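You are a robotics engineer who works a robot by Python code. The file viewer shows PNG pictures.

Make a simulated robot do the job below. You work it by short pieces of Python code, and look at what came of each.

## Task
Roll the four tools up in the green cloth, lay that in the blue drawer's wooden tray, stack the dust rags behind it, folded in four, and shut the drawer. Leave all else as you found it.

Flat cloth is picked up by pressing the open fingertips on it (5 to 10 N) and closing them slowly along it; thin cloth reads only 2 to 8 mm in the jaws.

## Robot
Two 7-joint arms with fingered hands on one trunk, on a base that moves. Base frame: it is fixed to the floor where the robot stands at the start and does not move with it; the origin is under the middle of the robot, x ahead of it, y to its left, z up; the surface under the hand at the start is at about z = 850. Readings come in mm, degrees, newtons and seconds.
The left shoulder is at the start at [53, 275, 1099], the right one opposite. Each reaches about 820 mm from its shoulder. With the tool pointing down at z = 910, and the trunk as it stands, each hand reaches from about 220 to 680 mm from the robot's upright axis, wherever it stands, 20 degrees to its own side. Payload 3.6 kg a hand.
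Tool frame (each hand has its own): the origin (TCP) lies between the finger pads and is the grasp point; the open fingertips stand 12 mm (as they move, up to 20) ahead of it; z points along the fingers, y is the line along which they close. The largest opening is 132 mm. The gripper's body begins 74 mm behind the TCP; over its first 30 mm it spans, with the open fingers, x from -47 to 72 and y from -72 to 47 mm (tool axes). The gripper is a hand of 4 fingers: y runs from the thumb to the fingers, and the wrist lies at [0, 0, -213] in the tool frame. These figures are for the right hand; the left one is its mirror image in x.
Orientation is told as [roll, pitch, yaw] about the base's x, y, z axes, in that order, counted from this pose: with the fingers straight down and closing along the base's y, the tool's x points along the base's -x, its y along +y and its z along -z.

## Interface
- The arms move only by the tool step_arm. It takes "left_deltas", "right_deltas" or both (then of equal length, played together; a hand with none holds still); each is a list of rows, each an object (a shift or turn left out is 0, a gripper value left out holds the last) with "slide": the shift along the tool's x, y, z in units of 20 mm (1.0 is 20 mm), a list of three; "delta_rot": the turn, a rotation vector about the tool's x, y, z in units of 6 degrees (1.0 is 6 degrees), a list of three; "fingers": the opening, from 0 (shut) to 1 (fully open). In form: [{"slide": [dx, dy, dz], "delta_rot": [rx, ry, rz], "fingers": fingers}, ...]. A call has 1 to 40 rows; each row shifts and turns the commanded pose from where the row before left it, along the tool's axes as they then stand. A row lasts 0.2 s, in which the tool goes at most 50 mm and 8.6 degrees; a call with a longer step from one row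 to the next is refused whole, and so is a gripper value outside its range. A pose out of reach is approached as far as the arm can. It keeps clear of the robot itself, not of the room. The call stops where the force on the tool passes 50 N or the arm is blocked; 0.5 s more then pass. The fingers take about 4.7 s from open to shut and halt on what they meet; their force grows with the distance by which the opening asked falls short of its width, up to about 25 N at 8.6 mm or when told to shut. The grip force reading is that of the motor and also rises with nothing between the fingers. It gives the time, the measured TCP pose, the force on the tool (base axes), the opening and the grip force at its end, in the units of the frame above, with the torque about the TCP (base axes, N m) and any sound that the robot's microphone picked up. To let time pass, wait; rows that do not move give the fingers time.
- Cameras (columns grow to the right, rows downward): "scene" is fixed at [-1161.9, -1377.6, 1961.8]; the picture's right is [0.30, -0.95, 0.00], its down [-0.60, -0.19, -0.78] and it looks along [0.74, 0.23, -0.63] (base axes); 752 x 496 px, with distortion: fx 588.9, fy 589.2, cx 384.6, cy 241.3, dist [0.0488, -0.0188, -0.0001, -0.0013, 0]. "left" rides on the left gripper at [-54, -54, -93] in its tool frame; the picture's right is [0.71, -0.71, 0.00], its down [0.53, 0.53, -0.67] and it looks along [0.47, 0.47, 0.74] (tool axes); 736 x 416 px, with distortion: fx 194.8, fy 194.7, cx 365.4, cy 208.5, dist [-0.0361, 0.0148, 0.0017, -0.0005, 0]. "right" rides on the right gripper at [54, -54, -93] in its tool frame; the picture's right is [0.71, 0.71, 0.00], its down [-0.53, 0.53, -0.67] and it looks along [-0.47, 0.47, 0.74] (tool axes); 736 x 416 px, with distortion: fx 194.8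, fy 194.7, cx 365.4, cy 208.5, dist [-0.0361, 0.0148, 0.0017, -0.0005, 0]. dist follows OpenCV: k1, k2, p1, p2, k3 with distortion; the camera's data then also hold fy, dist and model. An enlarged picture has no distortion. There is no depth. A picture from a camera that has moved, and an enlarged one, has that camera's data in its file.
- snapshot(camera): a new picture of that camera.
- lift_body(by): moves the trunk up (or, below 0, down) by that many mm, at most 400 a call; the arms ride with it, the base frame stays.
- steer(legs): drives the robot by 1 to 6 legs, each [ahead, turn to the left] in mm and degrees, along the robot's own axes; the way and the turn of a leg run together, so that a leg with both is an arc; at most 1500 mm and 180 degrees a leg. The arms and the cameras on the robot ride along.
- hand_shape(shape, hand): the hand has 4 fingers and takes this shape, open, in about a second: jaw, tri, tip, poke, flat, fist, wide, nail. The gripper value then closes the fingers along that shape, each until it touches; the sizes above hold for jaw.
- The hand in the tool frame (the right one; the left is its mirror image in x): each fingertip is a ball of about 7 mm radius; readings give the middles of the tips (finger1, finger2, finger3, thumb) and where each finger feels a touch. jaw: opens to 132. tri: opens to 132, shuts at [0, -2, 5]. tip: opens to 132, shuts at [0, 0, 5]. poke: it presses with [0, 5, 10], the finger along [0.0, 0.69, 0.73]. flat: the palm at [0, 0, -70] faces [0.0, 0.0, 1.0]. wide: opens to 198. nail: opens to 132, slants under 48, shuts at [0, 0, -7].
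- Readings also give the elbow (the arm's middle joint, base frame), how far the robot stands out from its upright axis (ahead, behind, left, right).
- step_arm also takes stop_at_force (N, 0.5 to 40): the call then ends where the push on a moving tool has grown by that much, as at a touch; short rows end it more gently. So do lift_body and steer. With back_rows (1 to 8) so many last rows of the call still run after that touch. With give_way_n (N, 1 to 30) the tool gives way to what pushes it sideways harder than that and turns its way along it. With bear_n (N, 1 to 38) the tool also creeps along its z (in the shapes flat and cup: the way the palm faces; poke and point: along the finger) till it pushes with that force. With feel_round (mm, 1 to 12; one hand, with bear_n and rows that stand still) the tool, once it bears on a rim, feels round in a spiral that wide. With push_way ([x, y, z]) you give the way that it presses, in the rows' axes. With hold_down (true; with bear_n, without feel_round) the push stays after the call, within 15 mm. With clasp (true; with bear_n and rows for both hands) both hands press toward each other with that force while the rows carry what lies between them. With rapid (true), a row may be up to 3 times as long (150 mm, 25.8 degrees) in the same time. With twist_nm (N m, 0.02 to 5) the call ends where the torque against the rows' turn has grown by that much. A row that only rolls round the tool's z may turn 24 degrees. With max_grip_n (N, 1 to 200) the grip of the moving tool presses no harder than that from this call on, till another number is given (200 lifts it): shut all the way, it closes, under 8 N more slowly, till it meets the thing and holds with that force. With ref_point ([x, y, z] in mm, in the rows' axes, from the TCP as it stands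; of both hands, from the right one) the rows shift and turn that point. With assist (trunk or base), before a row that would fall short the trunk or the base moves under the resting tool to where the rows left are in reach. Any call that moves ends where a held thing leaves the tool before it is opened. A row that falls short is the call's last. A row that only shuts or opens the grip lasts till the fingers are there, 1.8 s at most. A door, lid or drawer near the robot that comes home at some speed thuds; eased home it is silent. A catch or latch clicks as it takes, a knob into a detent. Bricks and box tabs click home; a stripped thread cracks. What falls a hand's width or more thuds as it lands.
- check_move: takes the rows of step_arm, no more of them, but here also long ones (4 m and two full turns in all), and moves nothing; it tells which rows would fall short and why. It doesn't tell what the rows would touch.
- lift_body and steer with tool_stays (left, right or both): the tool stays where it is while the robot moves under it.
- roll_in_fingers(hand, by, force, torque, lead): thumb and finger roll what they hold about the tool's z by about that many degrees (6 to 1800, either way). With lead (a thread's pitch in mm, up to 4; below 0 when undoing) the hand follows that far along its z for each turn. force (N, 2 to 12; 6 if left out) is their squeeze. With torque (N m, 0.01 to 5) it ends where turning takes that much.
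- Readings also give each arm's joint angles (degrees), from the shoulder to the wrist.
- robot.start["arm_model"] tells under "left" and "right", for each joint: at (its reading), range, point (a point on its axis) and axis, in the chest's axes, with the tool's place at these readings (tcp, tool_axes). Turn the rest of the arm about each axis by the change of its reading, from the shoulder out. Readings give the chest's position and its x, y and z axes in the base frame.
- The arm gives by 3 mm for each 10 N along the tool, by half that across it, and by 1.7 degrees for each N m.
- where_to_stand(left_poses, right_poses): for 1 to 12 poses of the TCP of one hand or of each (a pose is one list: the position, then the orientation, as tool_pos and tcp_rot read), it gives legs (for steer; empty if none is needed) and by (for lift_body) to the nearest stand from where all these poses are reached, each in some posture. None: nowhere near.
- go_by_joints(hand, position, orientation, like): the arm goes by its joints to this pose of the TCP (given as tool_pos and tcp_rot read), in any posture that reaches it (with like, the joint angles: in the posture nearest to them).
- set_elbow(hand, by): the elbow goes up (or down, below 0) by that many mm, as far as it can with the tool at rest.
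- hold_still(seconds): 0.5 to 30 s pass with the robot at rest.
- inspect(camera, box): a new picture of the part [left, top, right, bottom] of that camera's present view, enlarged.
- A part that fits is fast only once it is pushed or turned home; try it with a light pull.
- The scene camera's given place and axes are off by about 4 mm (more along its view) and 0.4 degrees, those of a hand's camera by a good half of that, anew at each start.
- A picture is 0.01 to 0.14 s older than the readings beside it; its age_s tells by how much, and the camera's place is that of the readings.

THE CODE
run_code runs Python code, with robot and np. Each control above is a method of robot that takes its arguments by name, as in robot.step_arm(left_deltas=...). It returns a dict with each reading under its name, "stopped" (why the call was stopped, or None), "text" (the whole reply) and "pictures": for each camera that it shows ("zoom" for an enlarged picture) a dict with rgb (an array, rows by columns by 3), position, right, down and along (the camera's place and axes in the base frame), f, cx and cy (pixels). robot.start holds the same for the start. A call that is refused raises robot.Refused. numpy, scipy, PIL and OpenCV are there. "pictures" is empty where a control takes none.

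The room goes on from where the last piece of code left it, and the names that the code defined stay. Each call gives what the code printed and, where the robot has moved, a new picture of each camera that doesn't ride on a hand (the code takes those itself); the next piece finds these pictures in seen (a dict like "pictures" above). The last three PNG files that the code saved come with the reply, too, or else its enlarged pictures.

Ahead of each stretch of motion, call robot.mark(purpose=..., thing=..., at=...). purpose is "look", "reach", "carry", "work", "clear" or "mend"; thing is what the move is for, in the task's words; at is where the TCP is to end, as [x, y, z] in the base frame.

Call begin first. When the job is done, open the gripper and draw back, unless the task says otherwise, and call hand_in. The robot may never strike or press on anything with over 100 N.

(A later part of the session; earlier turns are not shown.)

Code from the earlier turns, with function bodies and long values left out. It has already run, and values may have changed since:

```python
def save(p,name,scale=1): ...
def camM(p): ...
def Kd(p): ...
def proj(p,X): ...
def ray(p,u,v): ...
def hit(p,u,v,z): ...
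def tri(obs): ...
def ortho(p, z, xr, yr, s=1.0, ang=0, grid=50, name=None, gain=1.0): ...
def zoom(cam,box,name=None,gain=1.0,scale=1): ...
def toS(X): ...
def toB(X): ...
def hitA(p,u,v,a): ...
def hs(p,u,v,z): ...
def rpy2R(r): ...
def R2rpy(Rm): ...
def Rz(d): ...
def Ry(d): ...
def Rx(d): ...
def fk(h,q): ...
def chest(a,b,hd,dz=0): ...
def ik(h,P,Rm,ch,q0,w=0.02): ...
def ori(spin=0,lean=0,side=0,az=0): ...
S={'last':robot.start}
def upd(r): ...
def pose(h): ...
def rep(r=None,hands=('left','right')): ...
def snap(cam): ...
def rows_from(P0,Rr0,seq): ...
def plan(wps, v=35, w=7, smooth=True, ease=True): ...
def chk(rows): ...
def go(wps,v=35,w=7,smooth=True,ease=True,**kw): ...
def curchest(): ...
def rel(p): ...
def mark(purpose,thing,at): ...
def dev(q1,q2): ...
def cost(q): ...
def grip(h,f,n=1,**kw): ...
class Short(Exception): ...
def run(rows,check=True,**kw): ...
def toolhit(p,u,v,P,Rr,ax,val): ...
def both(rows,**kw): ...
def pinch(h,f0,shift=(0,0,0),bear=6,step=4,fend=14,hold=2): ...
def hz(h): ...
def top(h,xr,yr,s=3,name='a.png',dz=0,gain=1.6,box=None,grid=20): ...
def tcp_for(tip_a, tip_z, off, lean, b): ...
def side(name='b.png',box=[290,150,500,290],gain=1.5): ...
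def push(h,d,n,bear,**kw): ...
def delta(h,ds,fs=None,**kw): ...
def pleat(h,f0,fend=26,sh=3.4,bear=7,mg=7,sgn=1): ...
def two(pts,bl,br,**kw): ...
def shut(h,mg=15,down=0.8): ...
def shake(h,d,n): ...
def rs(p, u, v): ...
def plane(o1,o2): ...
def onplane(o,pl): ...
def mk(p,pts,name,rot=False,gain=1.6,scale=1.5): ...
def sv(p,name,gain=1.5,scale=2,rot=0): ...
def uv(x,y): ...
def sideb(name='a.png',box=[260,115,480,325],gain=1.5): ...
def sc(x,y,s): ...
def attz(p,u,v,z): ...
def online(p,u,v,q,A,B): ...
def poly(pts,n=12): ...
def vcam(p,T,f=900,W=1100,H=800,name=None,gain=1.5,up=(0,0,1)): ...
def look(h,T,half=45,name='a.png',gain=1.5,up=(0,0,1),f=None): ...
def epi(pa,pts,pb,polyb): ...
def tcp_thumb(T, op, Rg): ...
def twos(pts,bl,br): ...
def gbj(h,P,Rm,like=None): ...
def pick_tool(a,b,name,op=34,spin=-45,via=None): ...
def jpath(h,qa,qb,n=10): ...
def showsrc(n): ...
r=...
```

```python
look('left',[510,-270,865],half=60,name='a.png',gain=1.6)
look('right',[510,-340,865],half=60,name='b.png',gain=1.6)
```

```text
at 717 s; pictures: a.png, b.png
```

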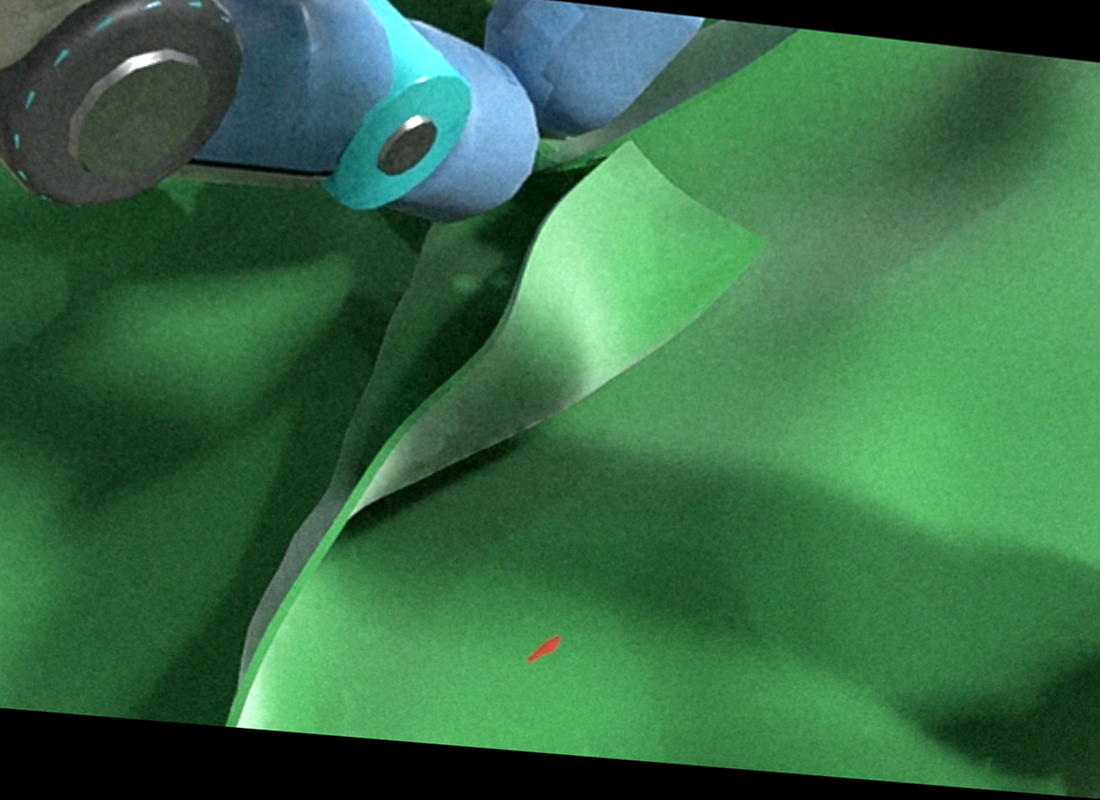

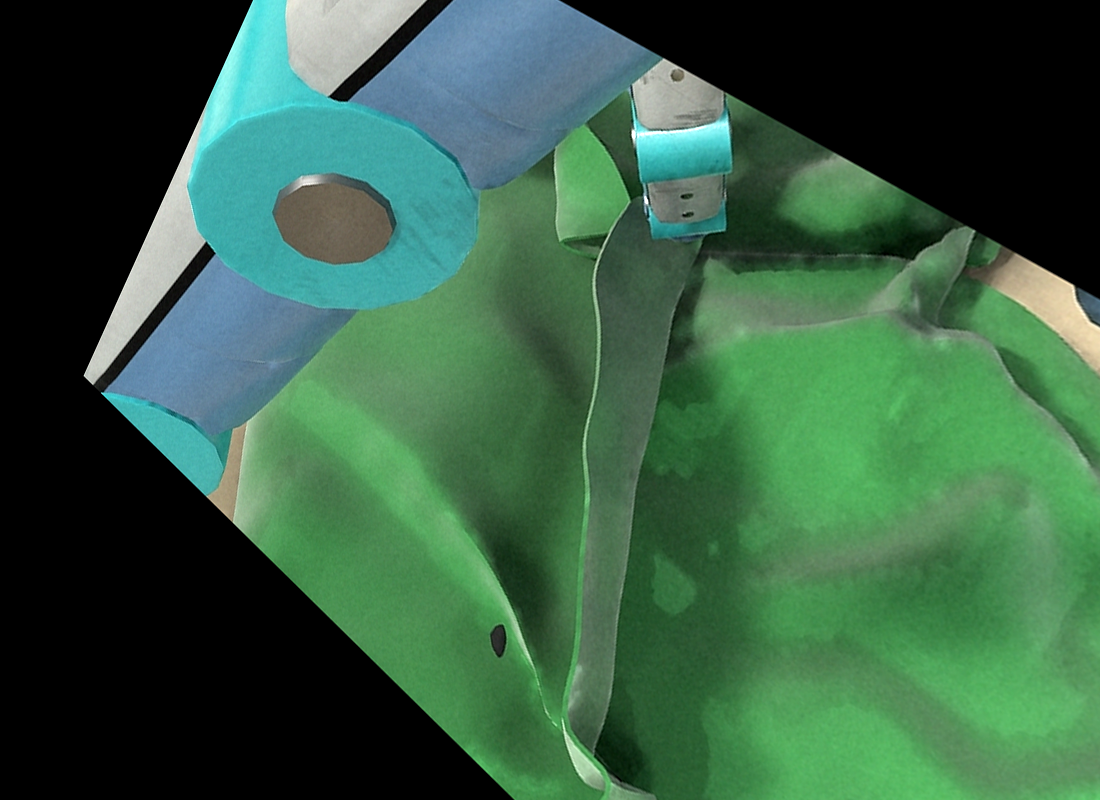

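```python
r=S['last'];print(r['left_fingertips'], r.get('left_touch'))
print([k for k in r.keys() if k.startswith('left')])
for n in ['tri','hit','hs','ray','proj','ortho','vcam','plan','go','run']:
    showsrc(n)
pl=snap('left');pr=snap('right')
sv(pl,'a.png',gain=1.5,scale=2);sv(pr,'b.png',gain=1.5,scale=2)
```

```text
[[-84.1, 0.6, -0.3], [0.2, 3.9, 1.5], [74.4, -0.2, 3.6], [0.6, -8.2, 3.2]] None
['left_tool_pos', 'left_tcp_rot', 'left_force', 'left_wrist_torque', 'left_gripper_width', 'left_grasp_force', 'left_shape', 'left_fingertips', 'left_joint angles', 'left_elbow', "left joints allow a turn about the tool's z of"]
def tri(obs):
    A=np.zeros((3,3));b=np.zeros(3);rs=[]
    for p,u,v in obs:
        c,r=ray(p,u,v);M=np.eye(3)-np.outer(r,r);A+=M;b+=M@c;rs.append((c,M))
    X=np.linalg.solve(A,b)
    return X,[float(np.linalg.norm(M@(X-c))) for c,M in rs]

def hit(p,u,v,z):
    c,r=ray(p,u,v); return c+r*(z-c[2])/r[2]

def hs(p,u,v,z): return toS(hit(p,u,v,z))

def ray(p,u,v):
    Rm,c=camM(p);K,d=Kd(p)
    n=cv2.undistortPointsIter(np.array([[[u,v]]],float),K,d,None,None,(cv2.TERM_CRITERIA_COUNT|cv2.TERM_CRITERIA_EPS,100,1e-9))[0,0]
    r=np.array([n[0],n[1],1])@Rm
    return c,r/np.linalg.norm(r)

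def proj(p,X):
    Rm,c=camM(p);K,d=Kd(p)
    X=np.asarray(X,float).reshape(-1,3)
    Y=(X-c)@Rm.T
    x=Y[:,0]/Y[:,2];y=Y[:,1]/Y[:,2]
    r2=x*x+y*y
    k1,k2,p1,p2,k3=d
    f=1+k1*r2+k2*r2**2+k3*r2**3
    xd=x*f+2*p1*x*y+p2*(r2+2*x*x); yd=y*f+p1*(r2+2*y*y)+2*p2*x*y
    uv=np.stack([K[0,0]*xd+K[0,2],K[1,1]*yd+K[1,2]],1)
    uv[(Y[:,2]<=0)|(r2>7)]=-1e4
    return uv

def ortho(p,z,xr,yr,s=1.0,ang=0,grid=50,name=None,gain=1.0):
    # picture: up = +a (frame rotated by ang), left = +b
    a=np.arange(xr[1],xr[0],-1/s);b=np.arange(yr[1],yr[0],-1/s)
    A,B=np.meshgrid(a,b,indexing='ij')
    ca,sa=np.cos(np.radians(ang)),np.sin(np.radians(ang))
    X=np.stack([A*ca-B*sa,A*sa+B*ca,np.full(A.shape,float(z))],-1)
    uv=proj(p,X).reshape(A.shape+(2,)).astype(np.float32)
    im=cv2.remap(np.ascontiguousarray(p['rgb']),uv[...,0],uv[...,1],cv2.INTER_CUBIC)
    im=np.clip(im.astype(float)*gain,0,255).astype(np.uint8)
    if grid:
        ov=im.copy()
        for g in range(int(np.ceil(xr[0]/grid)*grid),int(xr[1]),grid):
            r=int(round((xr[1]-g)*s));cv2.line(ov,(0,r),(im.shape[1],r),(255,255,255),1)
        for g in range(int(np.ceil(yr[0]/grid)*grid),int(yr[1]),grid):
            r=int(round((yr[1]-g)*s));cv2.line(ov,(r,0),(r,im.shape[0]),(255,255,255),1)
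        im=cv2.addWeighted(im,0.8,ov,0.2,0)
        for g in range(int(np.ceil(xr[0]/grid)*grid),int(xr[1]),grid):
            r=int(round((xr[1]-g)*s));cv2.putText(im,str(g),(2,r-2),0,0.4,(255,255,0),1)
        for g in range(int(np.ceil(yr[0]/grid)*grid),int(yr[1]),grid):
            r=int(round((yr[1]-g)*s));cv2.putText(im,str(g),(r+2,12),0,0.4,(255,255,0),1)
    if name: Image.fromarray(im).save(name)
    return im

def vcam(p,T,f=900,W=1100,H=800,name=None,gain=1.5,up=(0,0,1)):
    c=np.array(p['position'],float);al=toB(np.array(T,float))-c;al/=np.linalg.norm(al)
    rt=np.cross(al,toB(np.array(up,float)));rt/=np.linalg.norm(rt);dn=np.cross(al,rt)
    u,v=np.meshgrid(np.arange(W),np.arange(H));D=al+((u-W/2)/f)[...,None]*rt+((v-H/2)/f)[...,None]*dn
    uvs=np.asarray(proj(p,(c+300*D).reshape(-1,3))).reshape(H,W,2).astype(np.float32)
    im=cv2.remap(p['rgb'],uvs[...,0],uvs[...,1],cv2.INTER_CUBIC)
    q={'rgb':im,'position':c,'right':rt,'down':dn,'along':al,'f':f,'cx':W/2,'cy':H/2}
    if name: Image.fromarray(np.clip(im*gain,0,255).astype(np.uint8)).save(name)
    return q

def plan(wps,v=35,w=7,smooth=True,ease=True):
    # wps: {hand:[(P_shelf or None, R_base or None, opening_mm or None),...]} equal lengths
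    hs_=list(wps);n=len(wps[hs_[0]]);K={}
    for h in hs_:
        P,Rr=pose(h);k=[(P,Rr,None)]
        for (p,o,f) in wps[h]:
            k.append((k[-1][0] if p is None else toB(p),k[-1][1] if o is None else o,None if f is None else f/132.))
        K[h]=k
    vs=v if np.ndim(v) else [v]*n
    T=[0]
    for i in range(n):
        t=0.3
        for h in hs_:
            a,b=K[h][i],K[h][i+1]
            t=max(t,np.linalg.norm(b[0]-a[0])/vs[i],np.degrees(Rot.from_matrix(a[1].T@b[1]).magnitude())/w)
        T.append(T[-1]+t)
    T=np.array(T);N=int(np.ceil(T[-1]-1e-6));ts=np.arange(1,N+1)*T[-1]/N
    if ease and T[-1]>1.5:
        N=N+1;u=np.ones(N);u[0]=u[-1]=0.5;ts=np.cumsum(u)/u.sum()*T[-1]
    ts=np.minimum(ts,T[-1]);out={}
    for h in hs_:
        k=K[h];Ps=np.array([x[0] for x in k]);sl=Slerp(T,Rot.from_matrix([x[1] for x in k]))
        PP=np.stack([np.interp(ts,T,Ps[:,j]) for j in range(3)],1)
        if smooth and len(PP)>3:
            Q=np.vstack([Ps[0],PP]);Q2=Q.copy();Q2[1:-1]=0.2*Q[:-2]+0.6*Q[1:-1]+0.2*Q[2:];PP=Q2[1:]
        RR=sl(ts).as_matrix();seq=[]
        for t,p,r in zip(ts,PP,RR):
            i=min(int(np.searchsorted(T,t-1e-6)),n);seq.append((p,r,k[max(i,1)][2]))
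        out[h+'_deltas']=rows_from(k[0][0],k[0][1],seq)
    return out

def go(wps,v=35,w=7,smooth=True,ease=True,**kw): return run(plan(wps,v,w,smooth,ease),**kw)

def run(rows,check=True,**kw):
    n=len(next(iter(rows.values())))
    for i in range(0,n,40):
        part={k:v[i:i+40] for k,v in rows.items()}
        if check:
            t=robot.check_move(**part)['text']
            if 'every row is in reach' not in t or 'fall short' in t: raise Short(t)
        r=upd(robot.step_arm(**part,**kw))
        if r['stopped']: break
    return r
at 717 s; pictures: a.png, b.png
```

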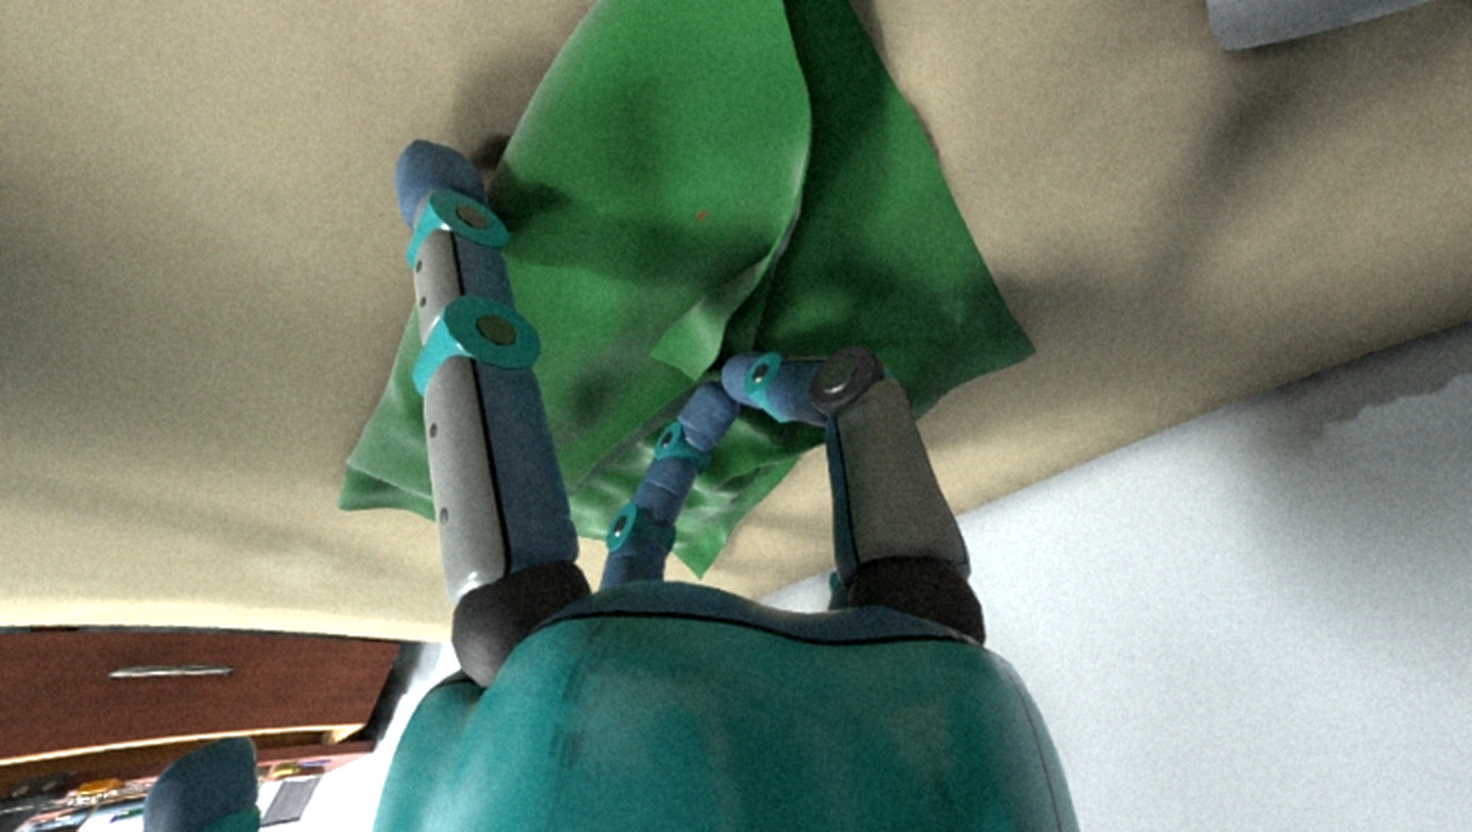

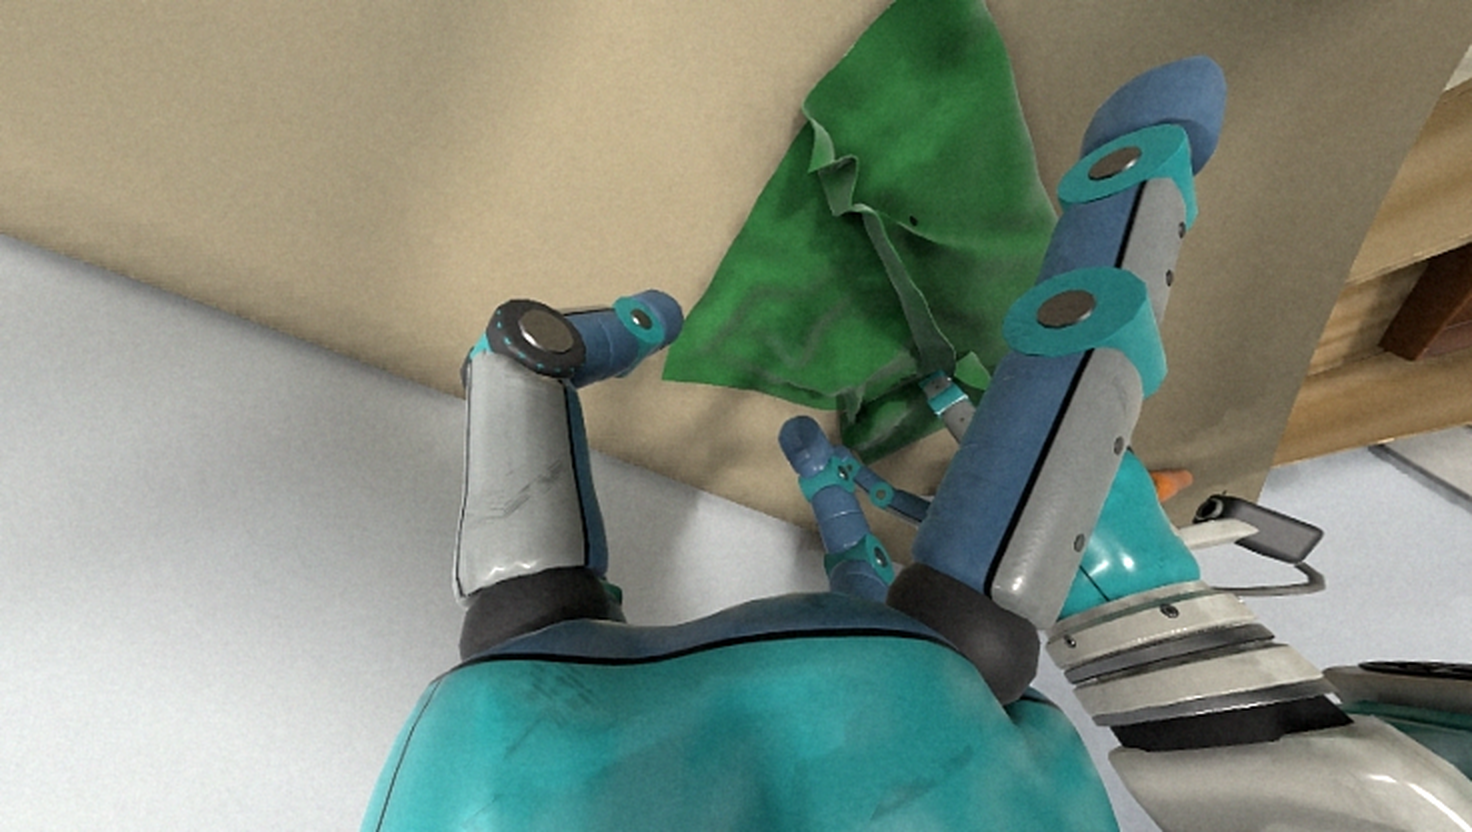

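```python
X,e=tri([(pl,701/2,577/2),(pr,663/2,379/2)]);print('far right',toS(X),e)
print('far left',hs(pl,1034/2,351/2,850),hs(pl,1034/2,351/2,853))
print('near right fold',hs(pl,338/2,508/2,850))
```

```text
far right [ 640.8 -415.5  866.7] [3.496433225147157, 3.496433225147269]
far left [ 623.3 -208.7  850. ] [ 618.9 -209.4  853. ]
near right fold [ 460.6 -469.6  850. ]
at 717 s; pictures: none, as the robot has not moved
```

```python
mark('clear','green cloth flap',[545,-285,890])
r=delta('left',[[1,0,-2],[1,0,-1],[1,0,0],[2,0,2]],[22,22,26,26])
mark('reach','green cloth far corner',[608,-244,885])
r=go({'left':[([552,-283,893],None,36),([585,-258,897],ori(175,5),46),([608,-244,886],ori(170,2),46)]},v=22)
rep(hands=('left',))
top('left',(460,700),(-460,-140),s=3,name='a.png',dz=2)
top('right',(400,700),(-520,-120),s=2.5,name='b.png',dz=10)
r=S['last'];P,Rr=pose('left');print([toS(P+Rr@np.array(t)).round(1) for t in r['left_fingertips']])
```

```text
t 720.4 stopped None
left [ 608.2 -244.9  885.8] rpyS [ -0.3   2.1 170.2] F [ 2.2 -0.5 -0.1] w 45.7 g 0.1 q [ 81  45 -63  83  85 -94 -44] elb [ 413.  -24. 1075.]
base [  55.4 -417.3] -2.1 chest z 1072.7
[array([ 517.9, -229. ,  888.2]), array([ 604.5, -274.4,  881. ]), array([ 699.2, -260.7,  895.2]), array([ 614.7, -214.9,  881.1])]
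at 720 s; pictures: scene, a.png, b.png
```

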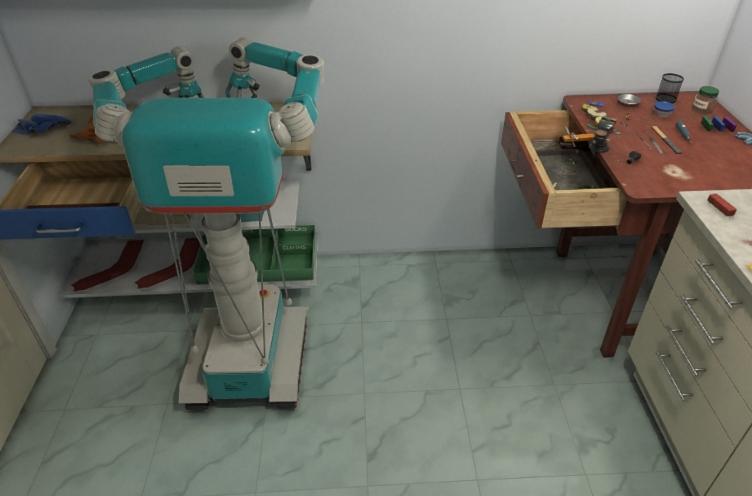

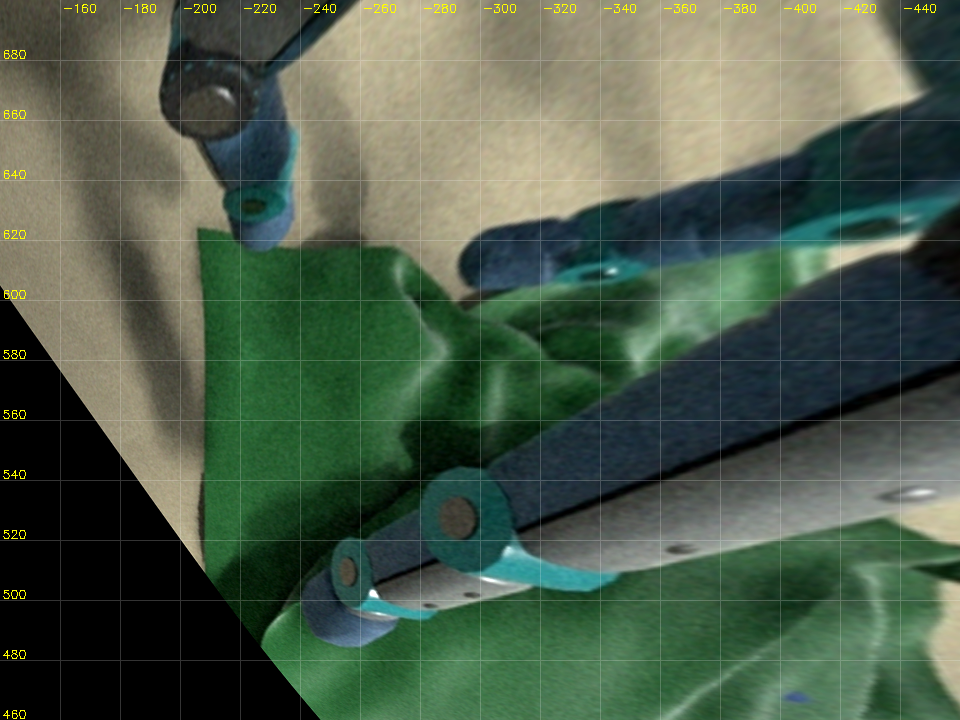

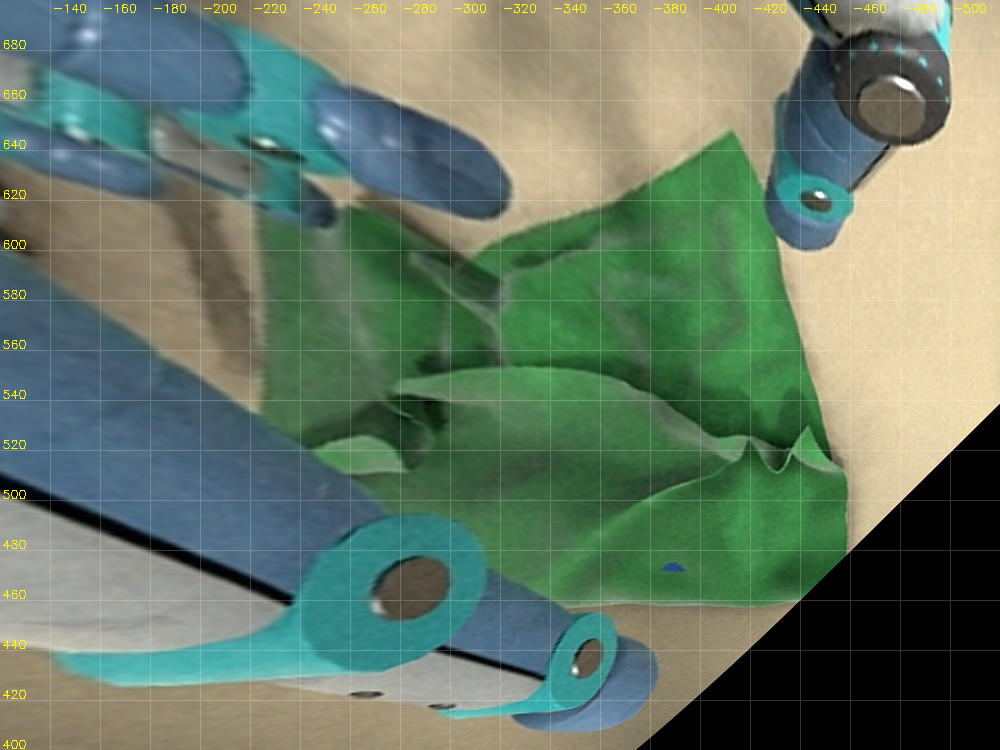

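```python
mark('reach','green cloth far-left corner',[608,-244,861])
r=go({'left':[([608.5,-243.5,866],ori(171,0),None)]},v=12)
r=delta('left',[[0,0,-3]]*3,stop_at_force=2.5);rep(hands=('left',))
r=pleat('left',46,sh=2.4,bear=6);rep(hands=('left',))
r=shut('left');rep(hands=('left',))
P,Rr=pose('left')
look('left',toS(P)+[0,0,-6],half=50,name='a.png',gain=2.0)
top('right',(400,700),(-520,-120),s=2.5,name='b.png',dz=10)
```

```text
t 722.6 stopped stopped in row 3 (left hand): the force on the tool changed by as much as was asked; the commanded pose now lies on the row's line, as far along as the tool got
left [ 607.8 -243.2  861.2] rpyS [ -0.1   0.  170.6] F [ 2.  -0.2  0.4] w 46.1 g 0.0 q [ 79  43 -64  80  84 -93 -46] elb [ 413.  -29. 1062.]
base [  55.5 -417.3] -2.1 chest z 1072.7
t 724.7 stopped None
left [ 607.1 -253.5  857.7] rpyS [ -0.3   0.1 170.7] F [2.3 1.9 4.9] w 26.6 g 5.8 q [ 79  42 -64  80  84 -93 -45] elb [ 416.  -36. 1060.]
base [  55.5 -417.3] -2.1 chest z 1072.7
left shut gap 13.8 w 13.7 g 15.1 None
t 725.8 stopped None
left [ 606.8 -254.8  857.2] rpyS [ -0.1   0.1 170.6] F [1.8 0.8 6.1] w 13.7 g 15.1 q [ 79  42 -64  80  84 -93 -45] elb [ 416.  -37. 1059.]
base [  55.5 -417.3] -2.1 chest z 1072.7
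at 726 s; pictures: scene, a.png, b.png
```

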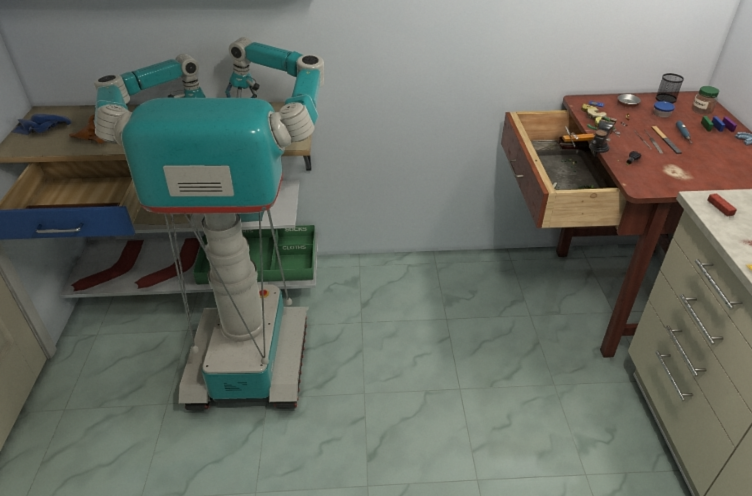

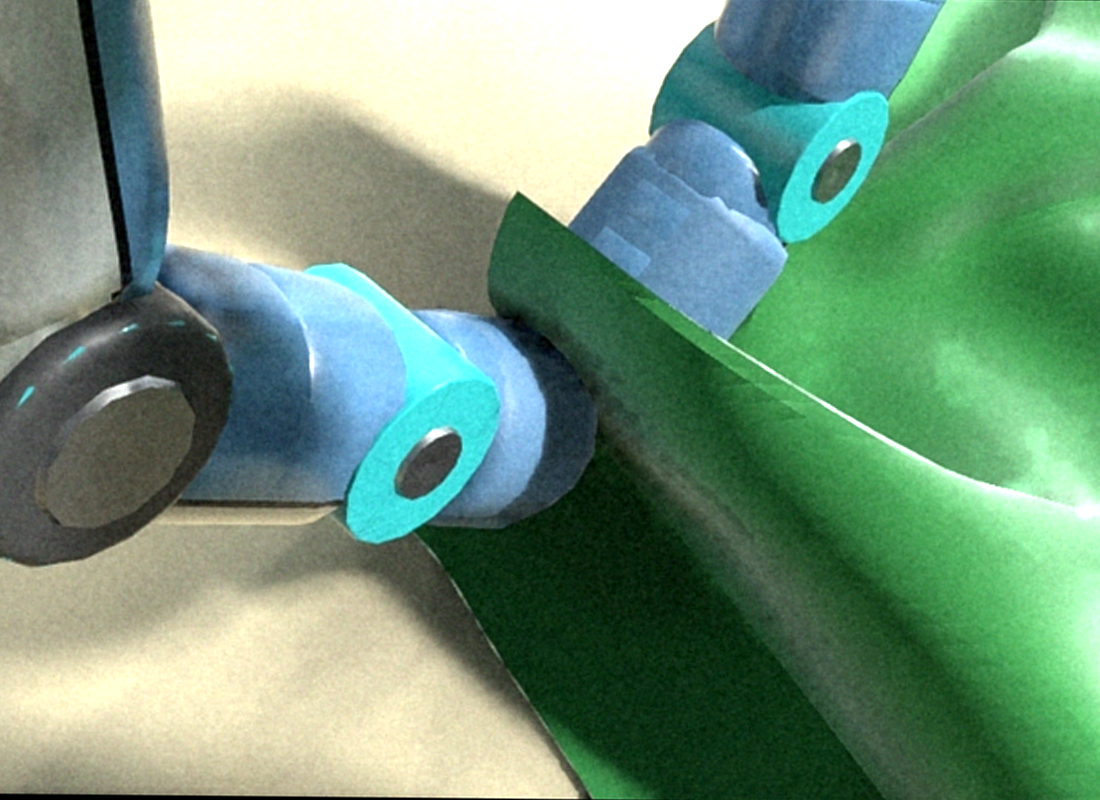

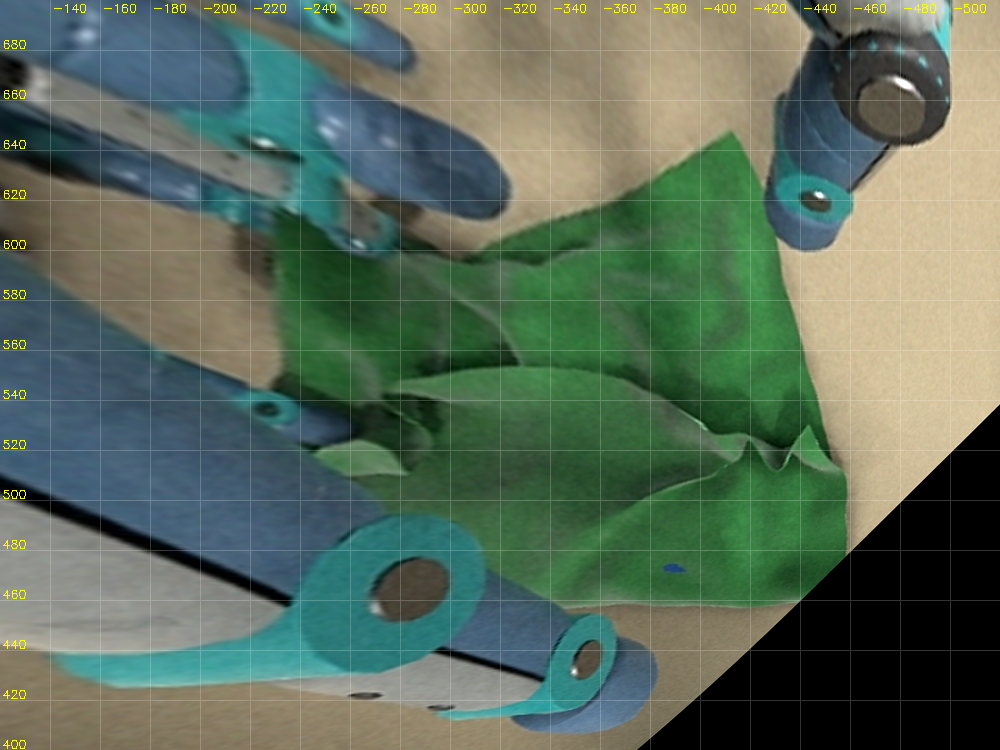

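```python
mark('reach','green cloth far-right corner',[621,-387,893])
r=go({'left':[([607,-252,866],None,None),([608,-244,870],ori(175,2),None)],
      'right':[([600,-412,925],ori(10,2,4),46),([621,-388,895],ori(19,0,0),46)]},v=20)
rep()
top('right',(480,700),(-500,-240),s=3.5,name='b.png',dz=6)
r=S['last'];P,Rr=pose('right');print([toS(P+Rr@np.array(t)).round(1) for t in r['right_fingertips']])
pl=snap('left');pr=snap('right')
sv(pl,'a.png',gain=1.5,scale=2);sv(pr,'c.png',gain=1.5,scale=2)
```

```text
Traceback (most recent call last):
  File "code196", line 2, in <module>
    r=go({'left':[([607,-252,866],None,None),([608,-244,870],ori(175,2),None)],
  File "code11", line 47, in go
    def go(wps,v=35,w=7,smooth=True,ease=True,**kw): return run(plan(wps,v,w,smooth,ease),**kw)
                                                            ~~~^^^^^^^^^^^^^^^^^^^^^^^^^^^^^^^^
  File "code21", line 9, in run
    if 'every row is in reach' not in t or 'fall short' in t: raise Short(t)
                                                              ^^^^^^^^^^^^^^
Short: right hand would fall short: row 6 (row 6: the arm would meet the robot's body; short by 5.0 mm and 1.0 degrees; no clear posture reaches the last pose from here; it does with the base 100.0 mm ahead and 0.0 to the left; it does with the tool turned by [15.0, -1.0, 0.0] degrees about the base axes; with assist the robot looks for a place from which the rows are in reach)
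left fingertips at the last pose, as now bent (base frame): [[581.0, -37.0, 862.0], [656.0, -21.0, 868.0], [729.0, 5.0, 867.0], [652.0, -8.0, 866.0]]
right fingertips at the last pose, as now bent (base frame): [[644.0, -207.0, 904.0], [698.0, -122.0, 889.0], [791.0, -86.0, 904.0], [738.0, -170.0, 889.0]]
at 726 s; pictures: scene
```

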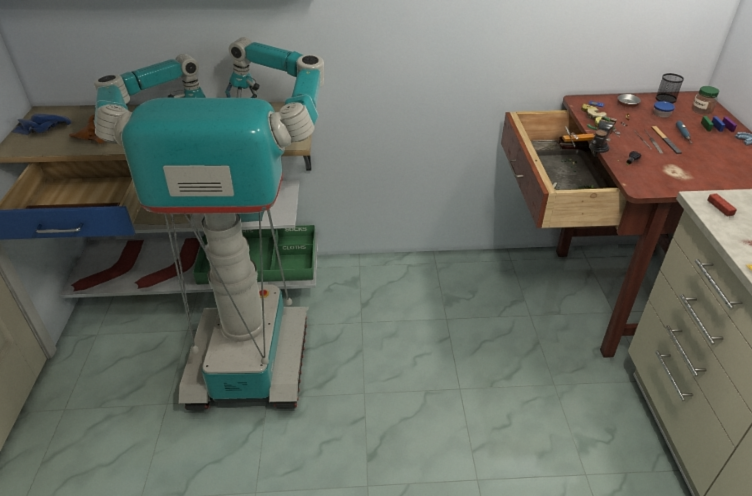

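```python
r=go({'left':[([607,-251,868],ori(173,1,-10),None),([608,-244,873],ori(176,2,-18),None)],
      'right':[([600,-414,927],ori(10,2,4),46),([621,-388,895],ori(19,0,0),46)]},v=20)
rep()
top('right',(480,700),(-500,-240),s=3.5,name='b.png',dz=6)
r=S['last'];P,Rr=pose('right');print([toS(P+Rr@np.array(t)).round(1) for t in r['right_fingertips']])
pl=snap('left');pr=snap('right')
sv(pl,'a.png',gain=1.5,scale=2);sv(pr,'c.png',gain=1.5,scale=2)
```

```text
Traceback (most recent call last):
  File "code197", line 1, in <module>
    r=go({'left':[([607,-251,868],ori(173,1,-10),None),([608,-244,873],ori(176,2,-18),None)],
  File "code11", line 47, in go
    def go(wps,v=35,w=7,smooth=True,ease=True,**kw): return run(plan(wps,v,w,smooth,ease),**kw)
                                                            ~~~^^^^^^^^^^^^^^^^^^^^^^^^^^^^^^^^
  File "code21", line 9, in run
    if 'every row is in reach' not in t or 'fall short' in t: raise Short(t)
                                                              ^^^^^^^^^^^^^^
Short: right hand would fall short: row 6 (row 6: the arm would meet the robot's body; short by 5.0 mm and 1.0 degrees; no clear posture reaches the last pose from here; it does with the base 100.0 mm ahead and 0.0 to the left; it does with the tool turned by [15.0, -1.0, 0.0] degrees about the base axes; with assist the robot looks for a place from which the rows are in reach)
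left fingertips at the last pose, as now bent (base frame): [[582.0, -40.0, 864.0], [656.0, -20.0, 872.0], [728.0, 6.0, 872.0], [653.0, -9.0, 866.0]]
right fingertips at the last pose, as now bent (base frame): [[644.0, -207.0, 904.0], [698.0, -122.0, 889.0], [791.0, -86.0, 904.0], [738.0, -170.0, 889.0]]
at 726 s; pictures: scene
```

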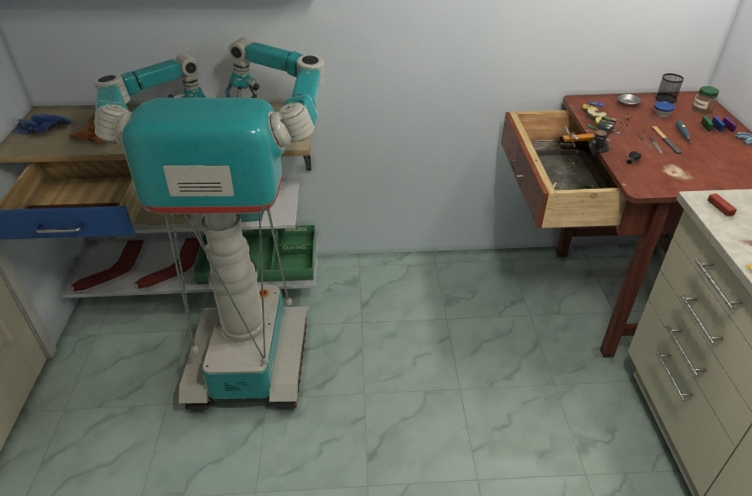

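```python
r=go({'left':[([607,-251,868],ori(173,1,-10),None),([608,-244,873],ori(176,2,-18),None)],
      'right':[([588,-425,935],ori(6,3,7),46),([608,-408,920],ori(13,1,3),46)]},v=20)
for tgt in ([621,-388,895],[621,-388,865],[617,-374,863]):
    t=robot.check_move(**plan({'right':[(tgt,ori(19,0,0),46)]},v=20))['text'];print(t[:250])
```

```text
right hand would fall short: row 3 (row 3: the arm would meet the robot's body; short by 5.0 mm and 1.0 degrees; no clear posture reaches the last pose from here; it does with the base 100.0 mm ahead and 0.0 to the left; it does with the tool turned 
right hand would fall short: row 4 (row 4: the arm would meet the robot's body; short by 6.0 mm and 1.0 degrees; the last pose is in reach with the trunk moved by -50.0 mm; with assist the robot looks for a place from which the rows are in reach)
rig
right hand would fall short: row 4, 5 (row 4: the arm would meet the robot's body; short by 7.0 mm and 1.0 degrees; no clear posture reaches the last pose from here; it does with the base 100.0 mm ahead and 0.0 to the left; it does with the tool turn
at 727 s; pictures: scene
```

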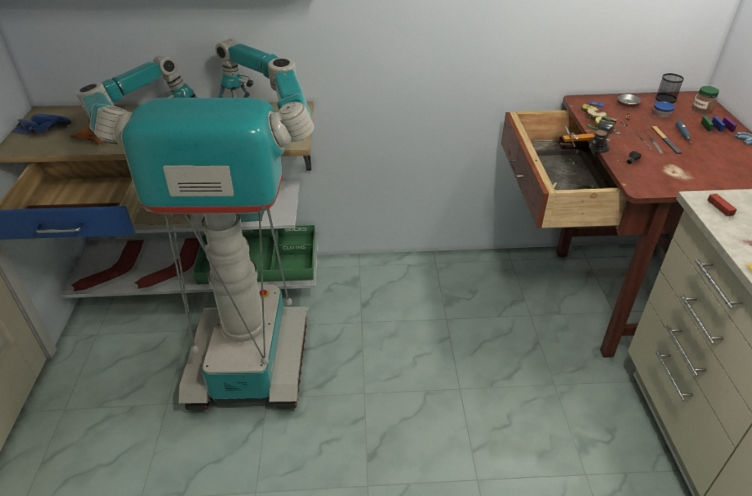

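```python
rep()
for o in [(19,5,0),(19,4,3),(19,6,2),(15,5,2),(19,8,0)]:
  t=robot.check_move(**plan({'right':[([621,-388,890],ori(*o),46),([621,-388,864],ori(*o),46),([617,-375,862],ori(*o),46)]},v=20))['text'];print(o,t[:120].replace('\n',' '))
top('right',(480,700),(-500,-240),s=3.5,name='b.png',dz=6)
pl=snap('left');pr=snap('right')
sv(pl,'a.png',gain=1.5,scale=2);sv(pr,'c.png',gain=1.5,scale=2)
```

```text
t 727.3 stopped None
left [ 607.6 -244.   870.3] rpyS [ 18.    2.9 176.9] F [ 1.9 -0.4  0.4] w 12.2 g 14.7 q [ 70  50 -54  85  91 -83 -45] elb [ 388.   17. 1040.]
right [ 608.3 -408.   919.9] rpyS [ 2.7 -1.5 13. ] F [-0.8  0.2  1. ] w 45.4 g 0.1 q [100  12 -72  48  94 -90 -50] elb [ 409. -632. 1117.]
base [  55.5 -417.3] -2.1 chest z 1072.7
(19, 5, 0) every row is in reach right fingertips at the last pose, as now bent (base frame): [[635.0, -197.0, 863.0], [691.0, -112
(19, 4, 3) every row is in reach right fingertips at the last pose, as now bent (base frame): [[635.0, -197.0, 863.0], [691.0, -112
(19, 6, 2) every row is in reach right fingertips at the last pose, as now bent (base frame): [[635.0, -197.0, 860.0], [691.0, -112
(15, 5, 2) every row is in reach right fingertips at the last pose, as now bent (base frame): [[631.0, -191.0, 862.0], [693.0, -111
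(19, 8, 0) every row is in reach right fingertips at the last pose, as now bent (base frame): [[635.0, -197.0, 858.0], [691.0, -112
at 727 s; pictures: scene, b.png, a.png, c.png
```

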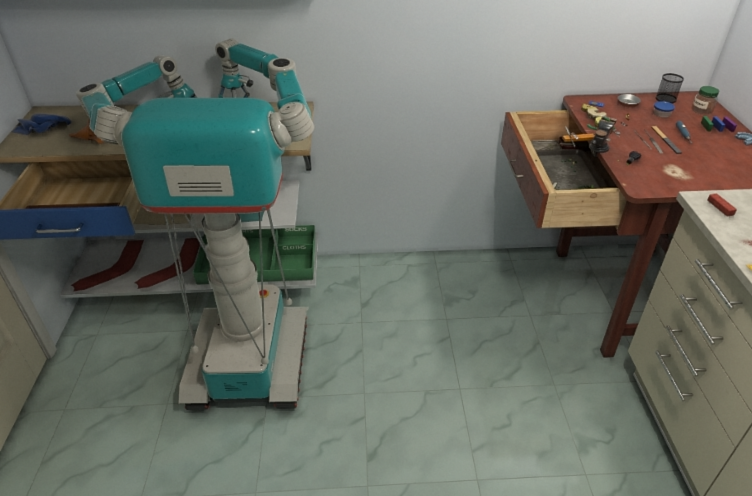

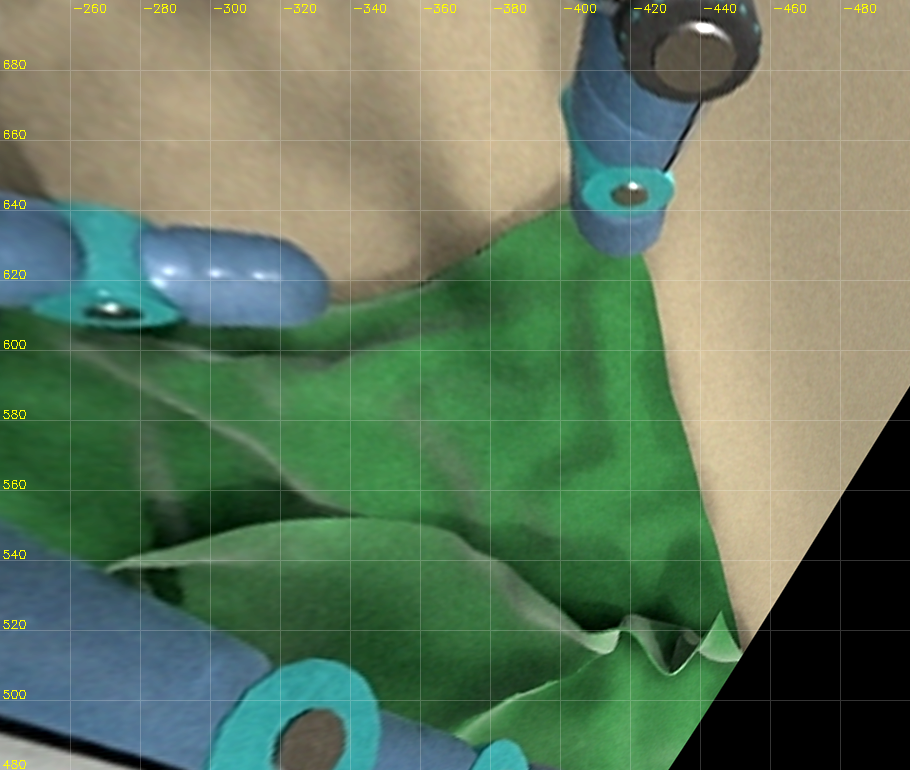

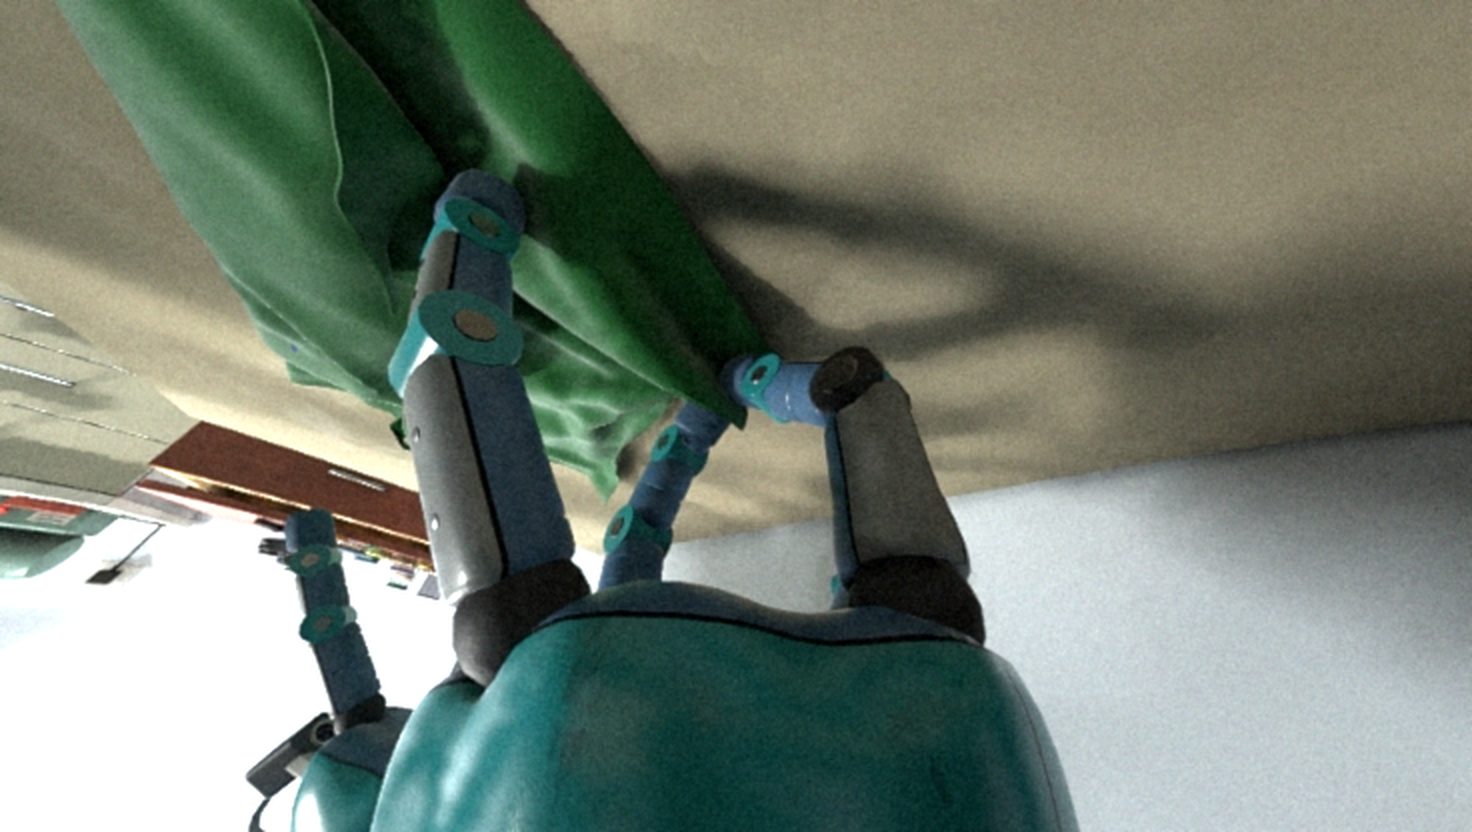

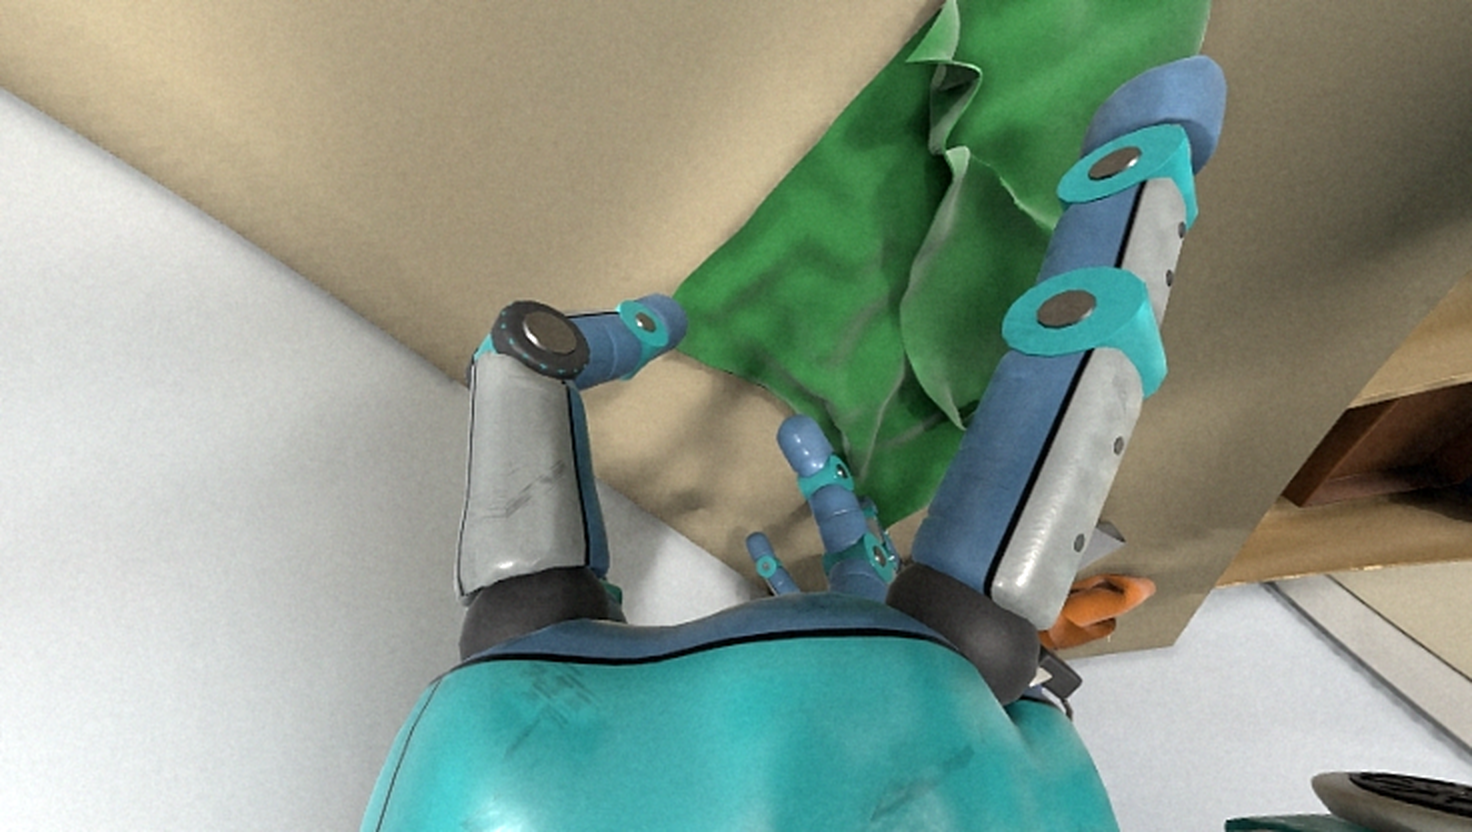

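```python
mark('reach','green cloth far-right corner',[620,-388,864])
r=go({'right':[([619,-390,893],ori(20,5,0),42),([620,-388,871],ori(21,5,0),42)]},v=16)
r=delta('right',[[0,0,-3]]*3,stop_at_force=2.5);rep(hands=('right',))
r=pleat('right',42,sh=2.2,bear=6);rep(hands=('right',))
r=shut('right');rep()
P,Rr=pose('right')
look('right',toS(P)+[0,0,-6],half=50,name='a.png',gain=1.6)
top('right',(400,700),(-520,-120),s=2.5,name='b.png',dz=10)
```

```text
t 729.7 stopped stopped in row 3 (right hand): the force on the tool changed by as much as was asked; the commanded pose now lies on the row's line, as far along as the tool got
right [ 619.4 -387.2  868.1] rpyS [-1.6 -4.7 20.8] F [-0.5  0.1  1.3] w 41.0 g 0.1 q [ 97   5 -75  40  88 -85 -58] elb [ 401. -598. 1090.]
base [  55.5 -417.3] -2.1 chest z 1072.7
t 731.6 stopped None
right [ 617.  -380.8  863.8] rpyS [-1.9 -4.4 21. ] F [-0.4 -0.9  5.3] w 24.5 g 4.5 q [ 98   3 -75  38  88 -85 -59] elb [ 398. -589. 1088.]
base [  55.5 -417.3] -2.1 chest z 1072.7
right_touch [[87.0, 0.4, 3.8], None, None, None]
right shut gap 7.7 w 0.0 g 15.0 None
t 734.0 stopped None
left [ 607.  -244.2  871.2] rpyS [ 17.9   2.9 176.9] F [ 2.  -0.6  0.2] w 12.2 g 15.4 q [ 71  50 -54  85  91 -83 -45] elb [ 388.   17. 1040.]
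right [ 616.  -379.2  868.8] rpyS [-1.8 -4.7 21. ] F [-2.   0.4 11.8] w 0.0 g 15.0 q [ 98   3 -75  39  88 -85 -58] elb [ 399. -590. 1090.]
base [  55.5 -417.3] -2.1 chest z 1072.5
at 735 s; pictures: scene, a.png, b.png
```

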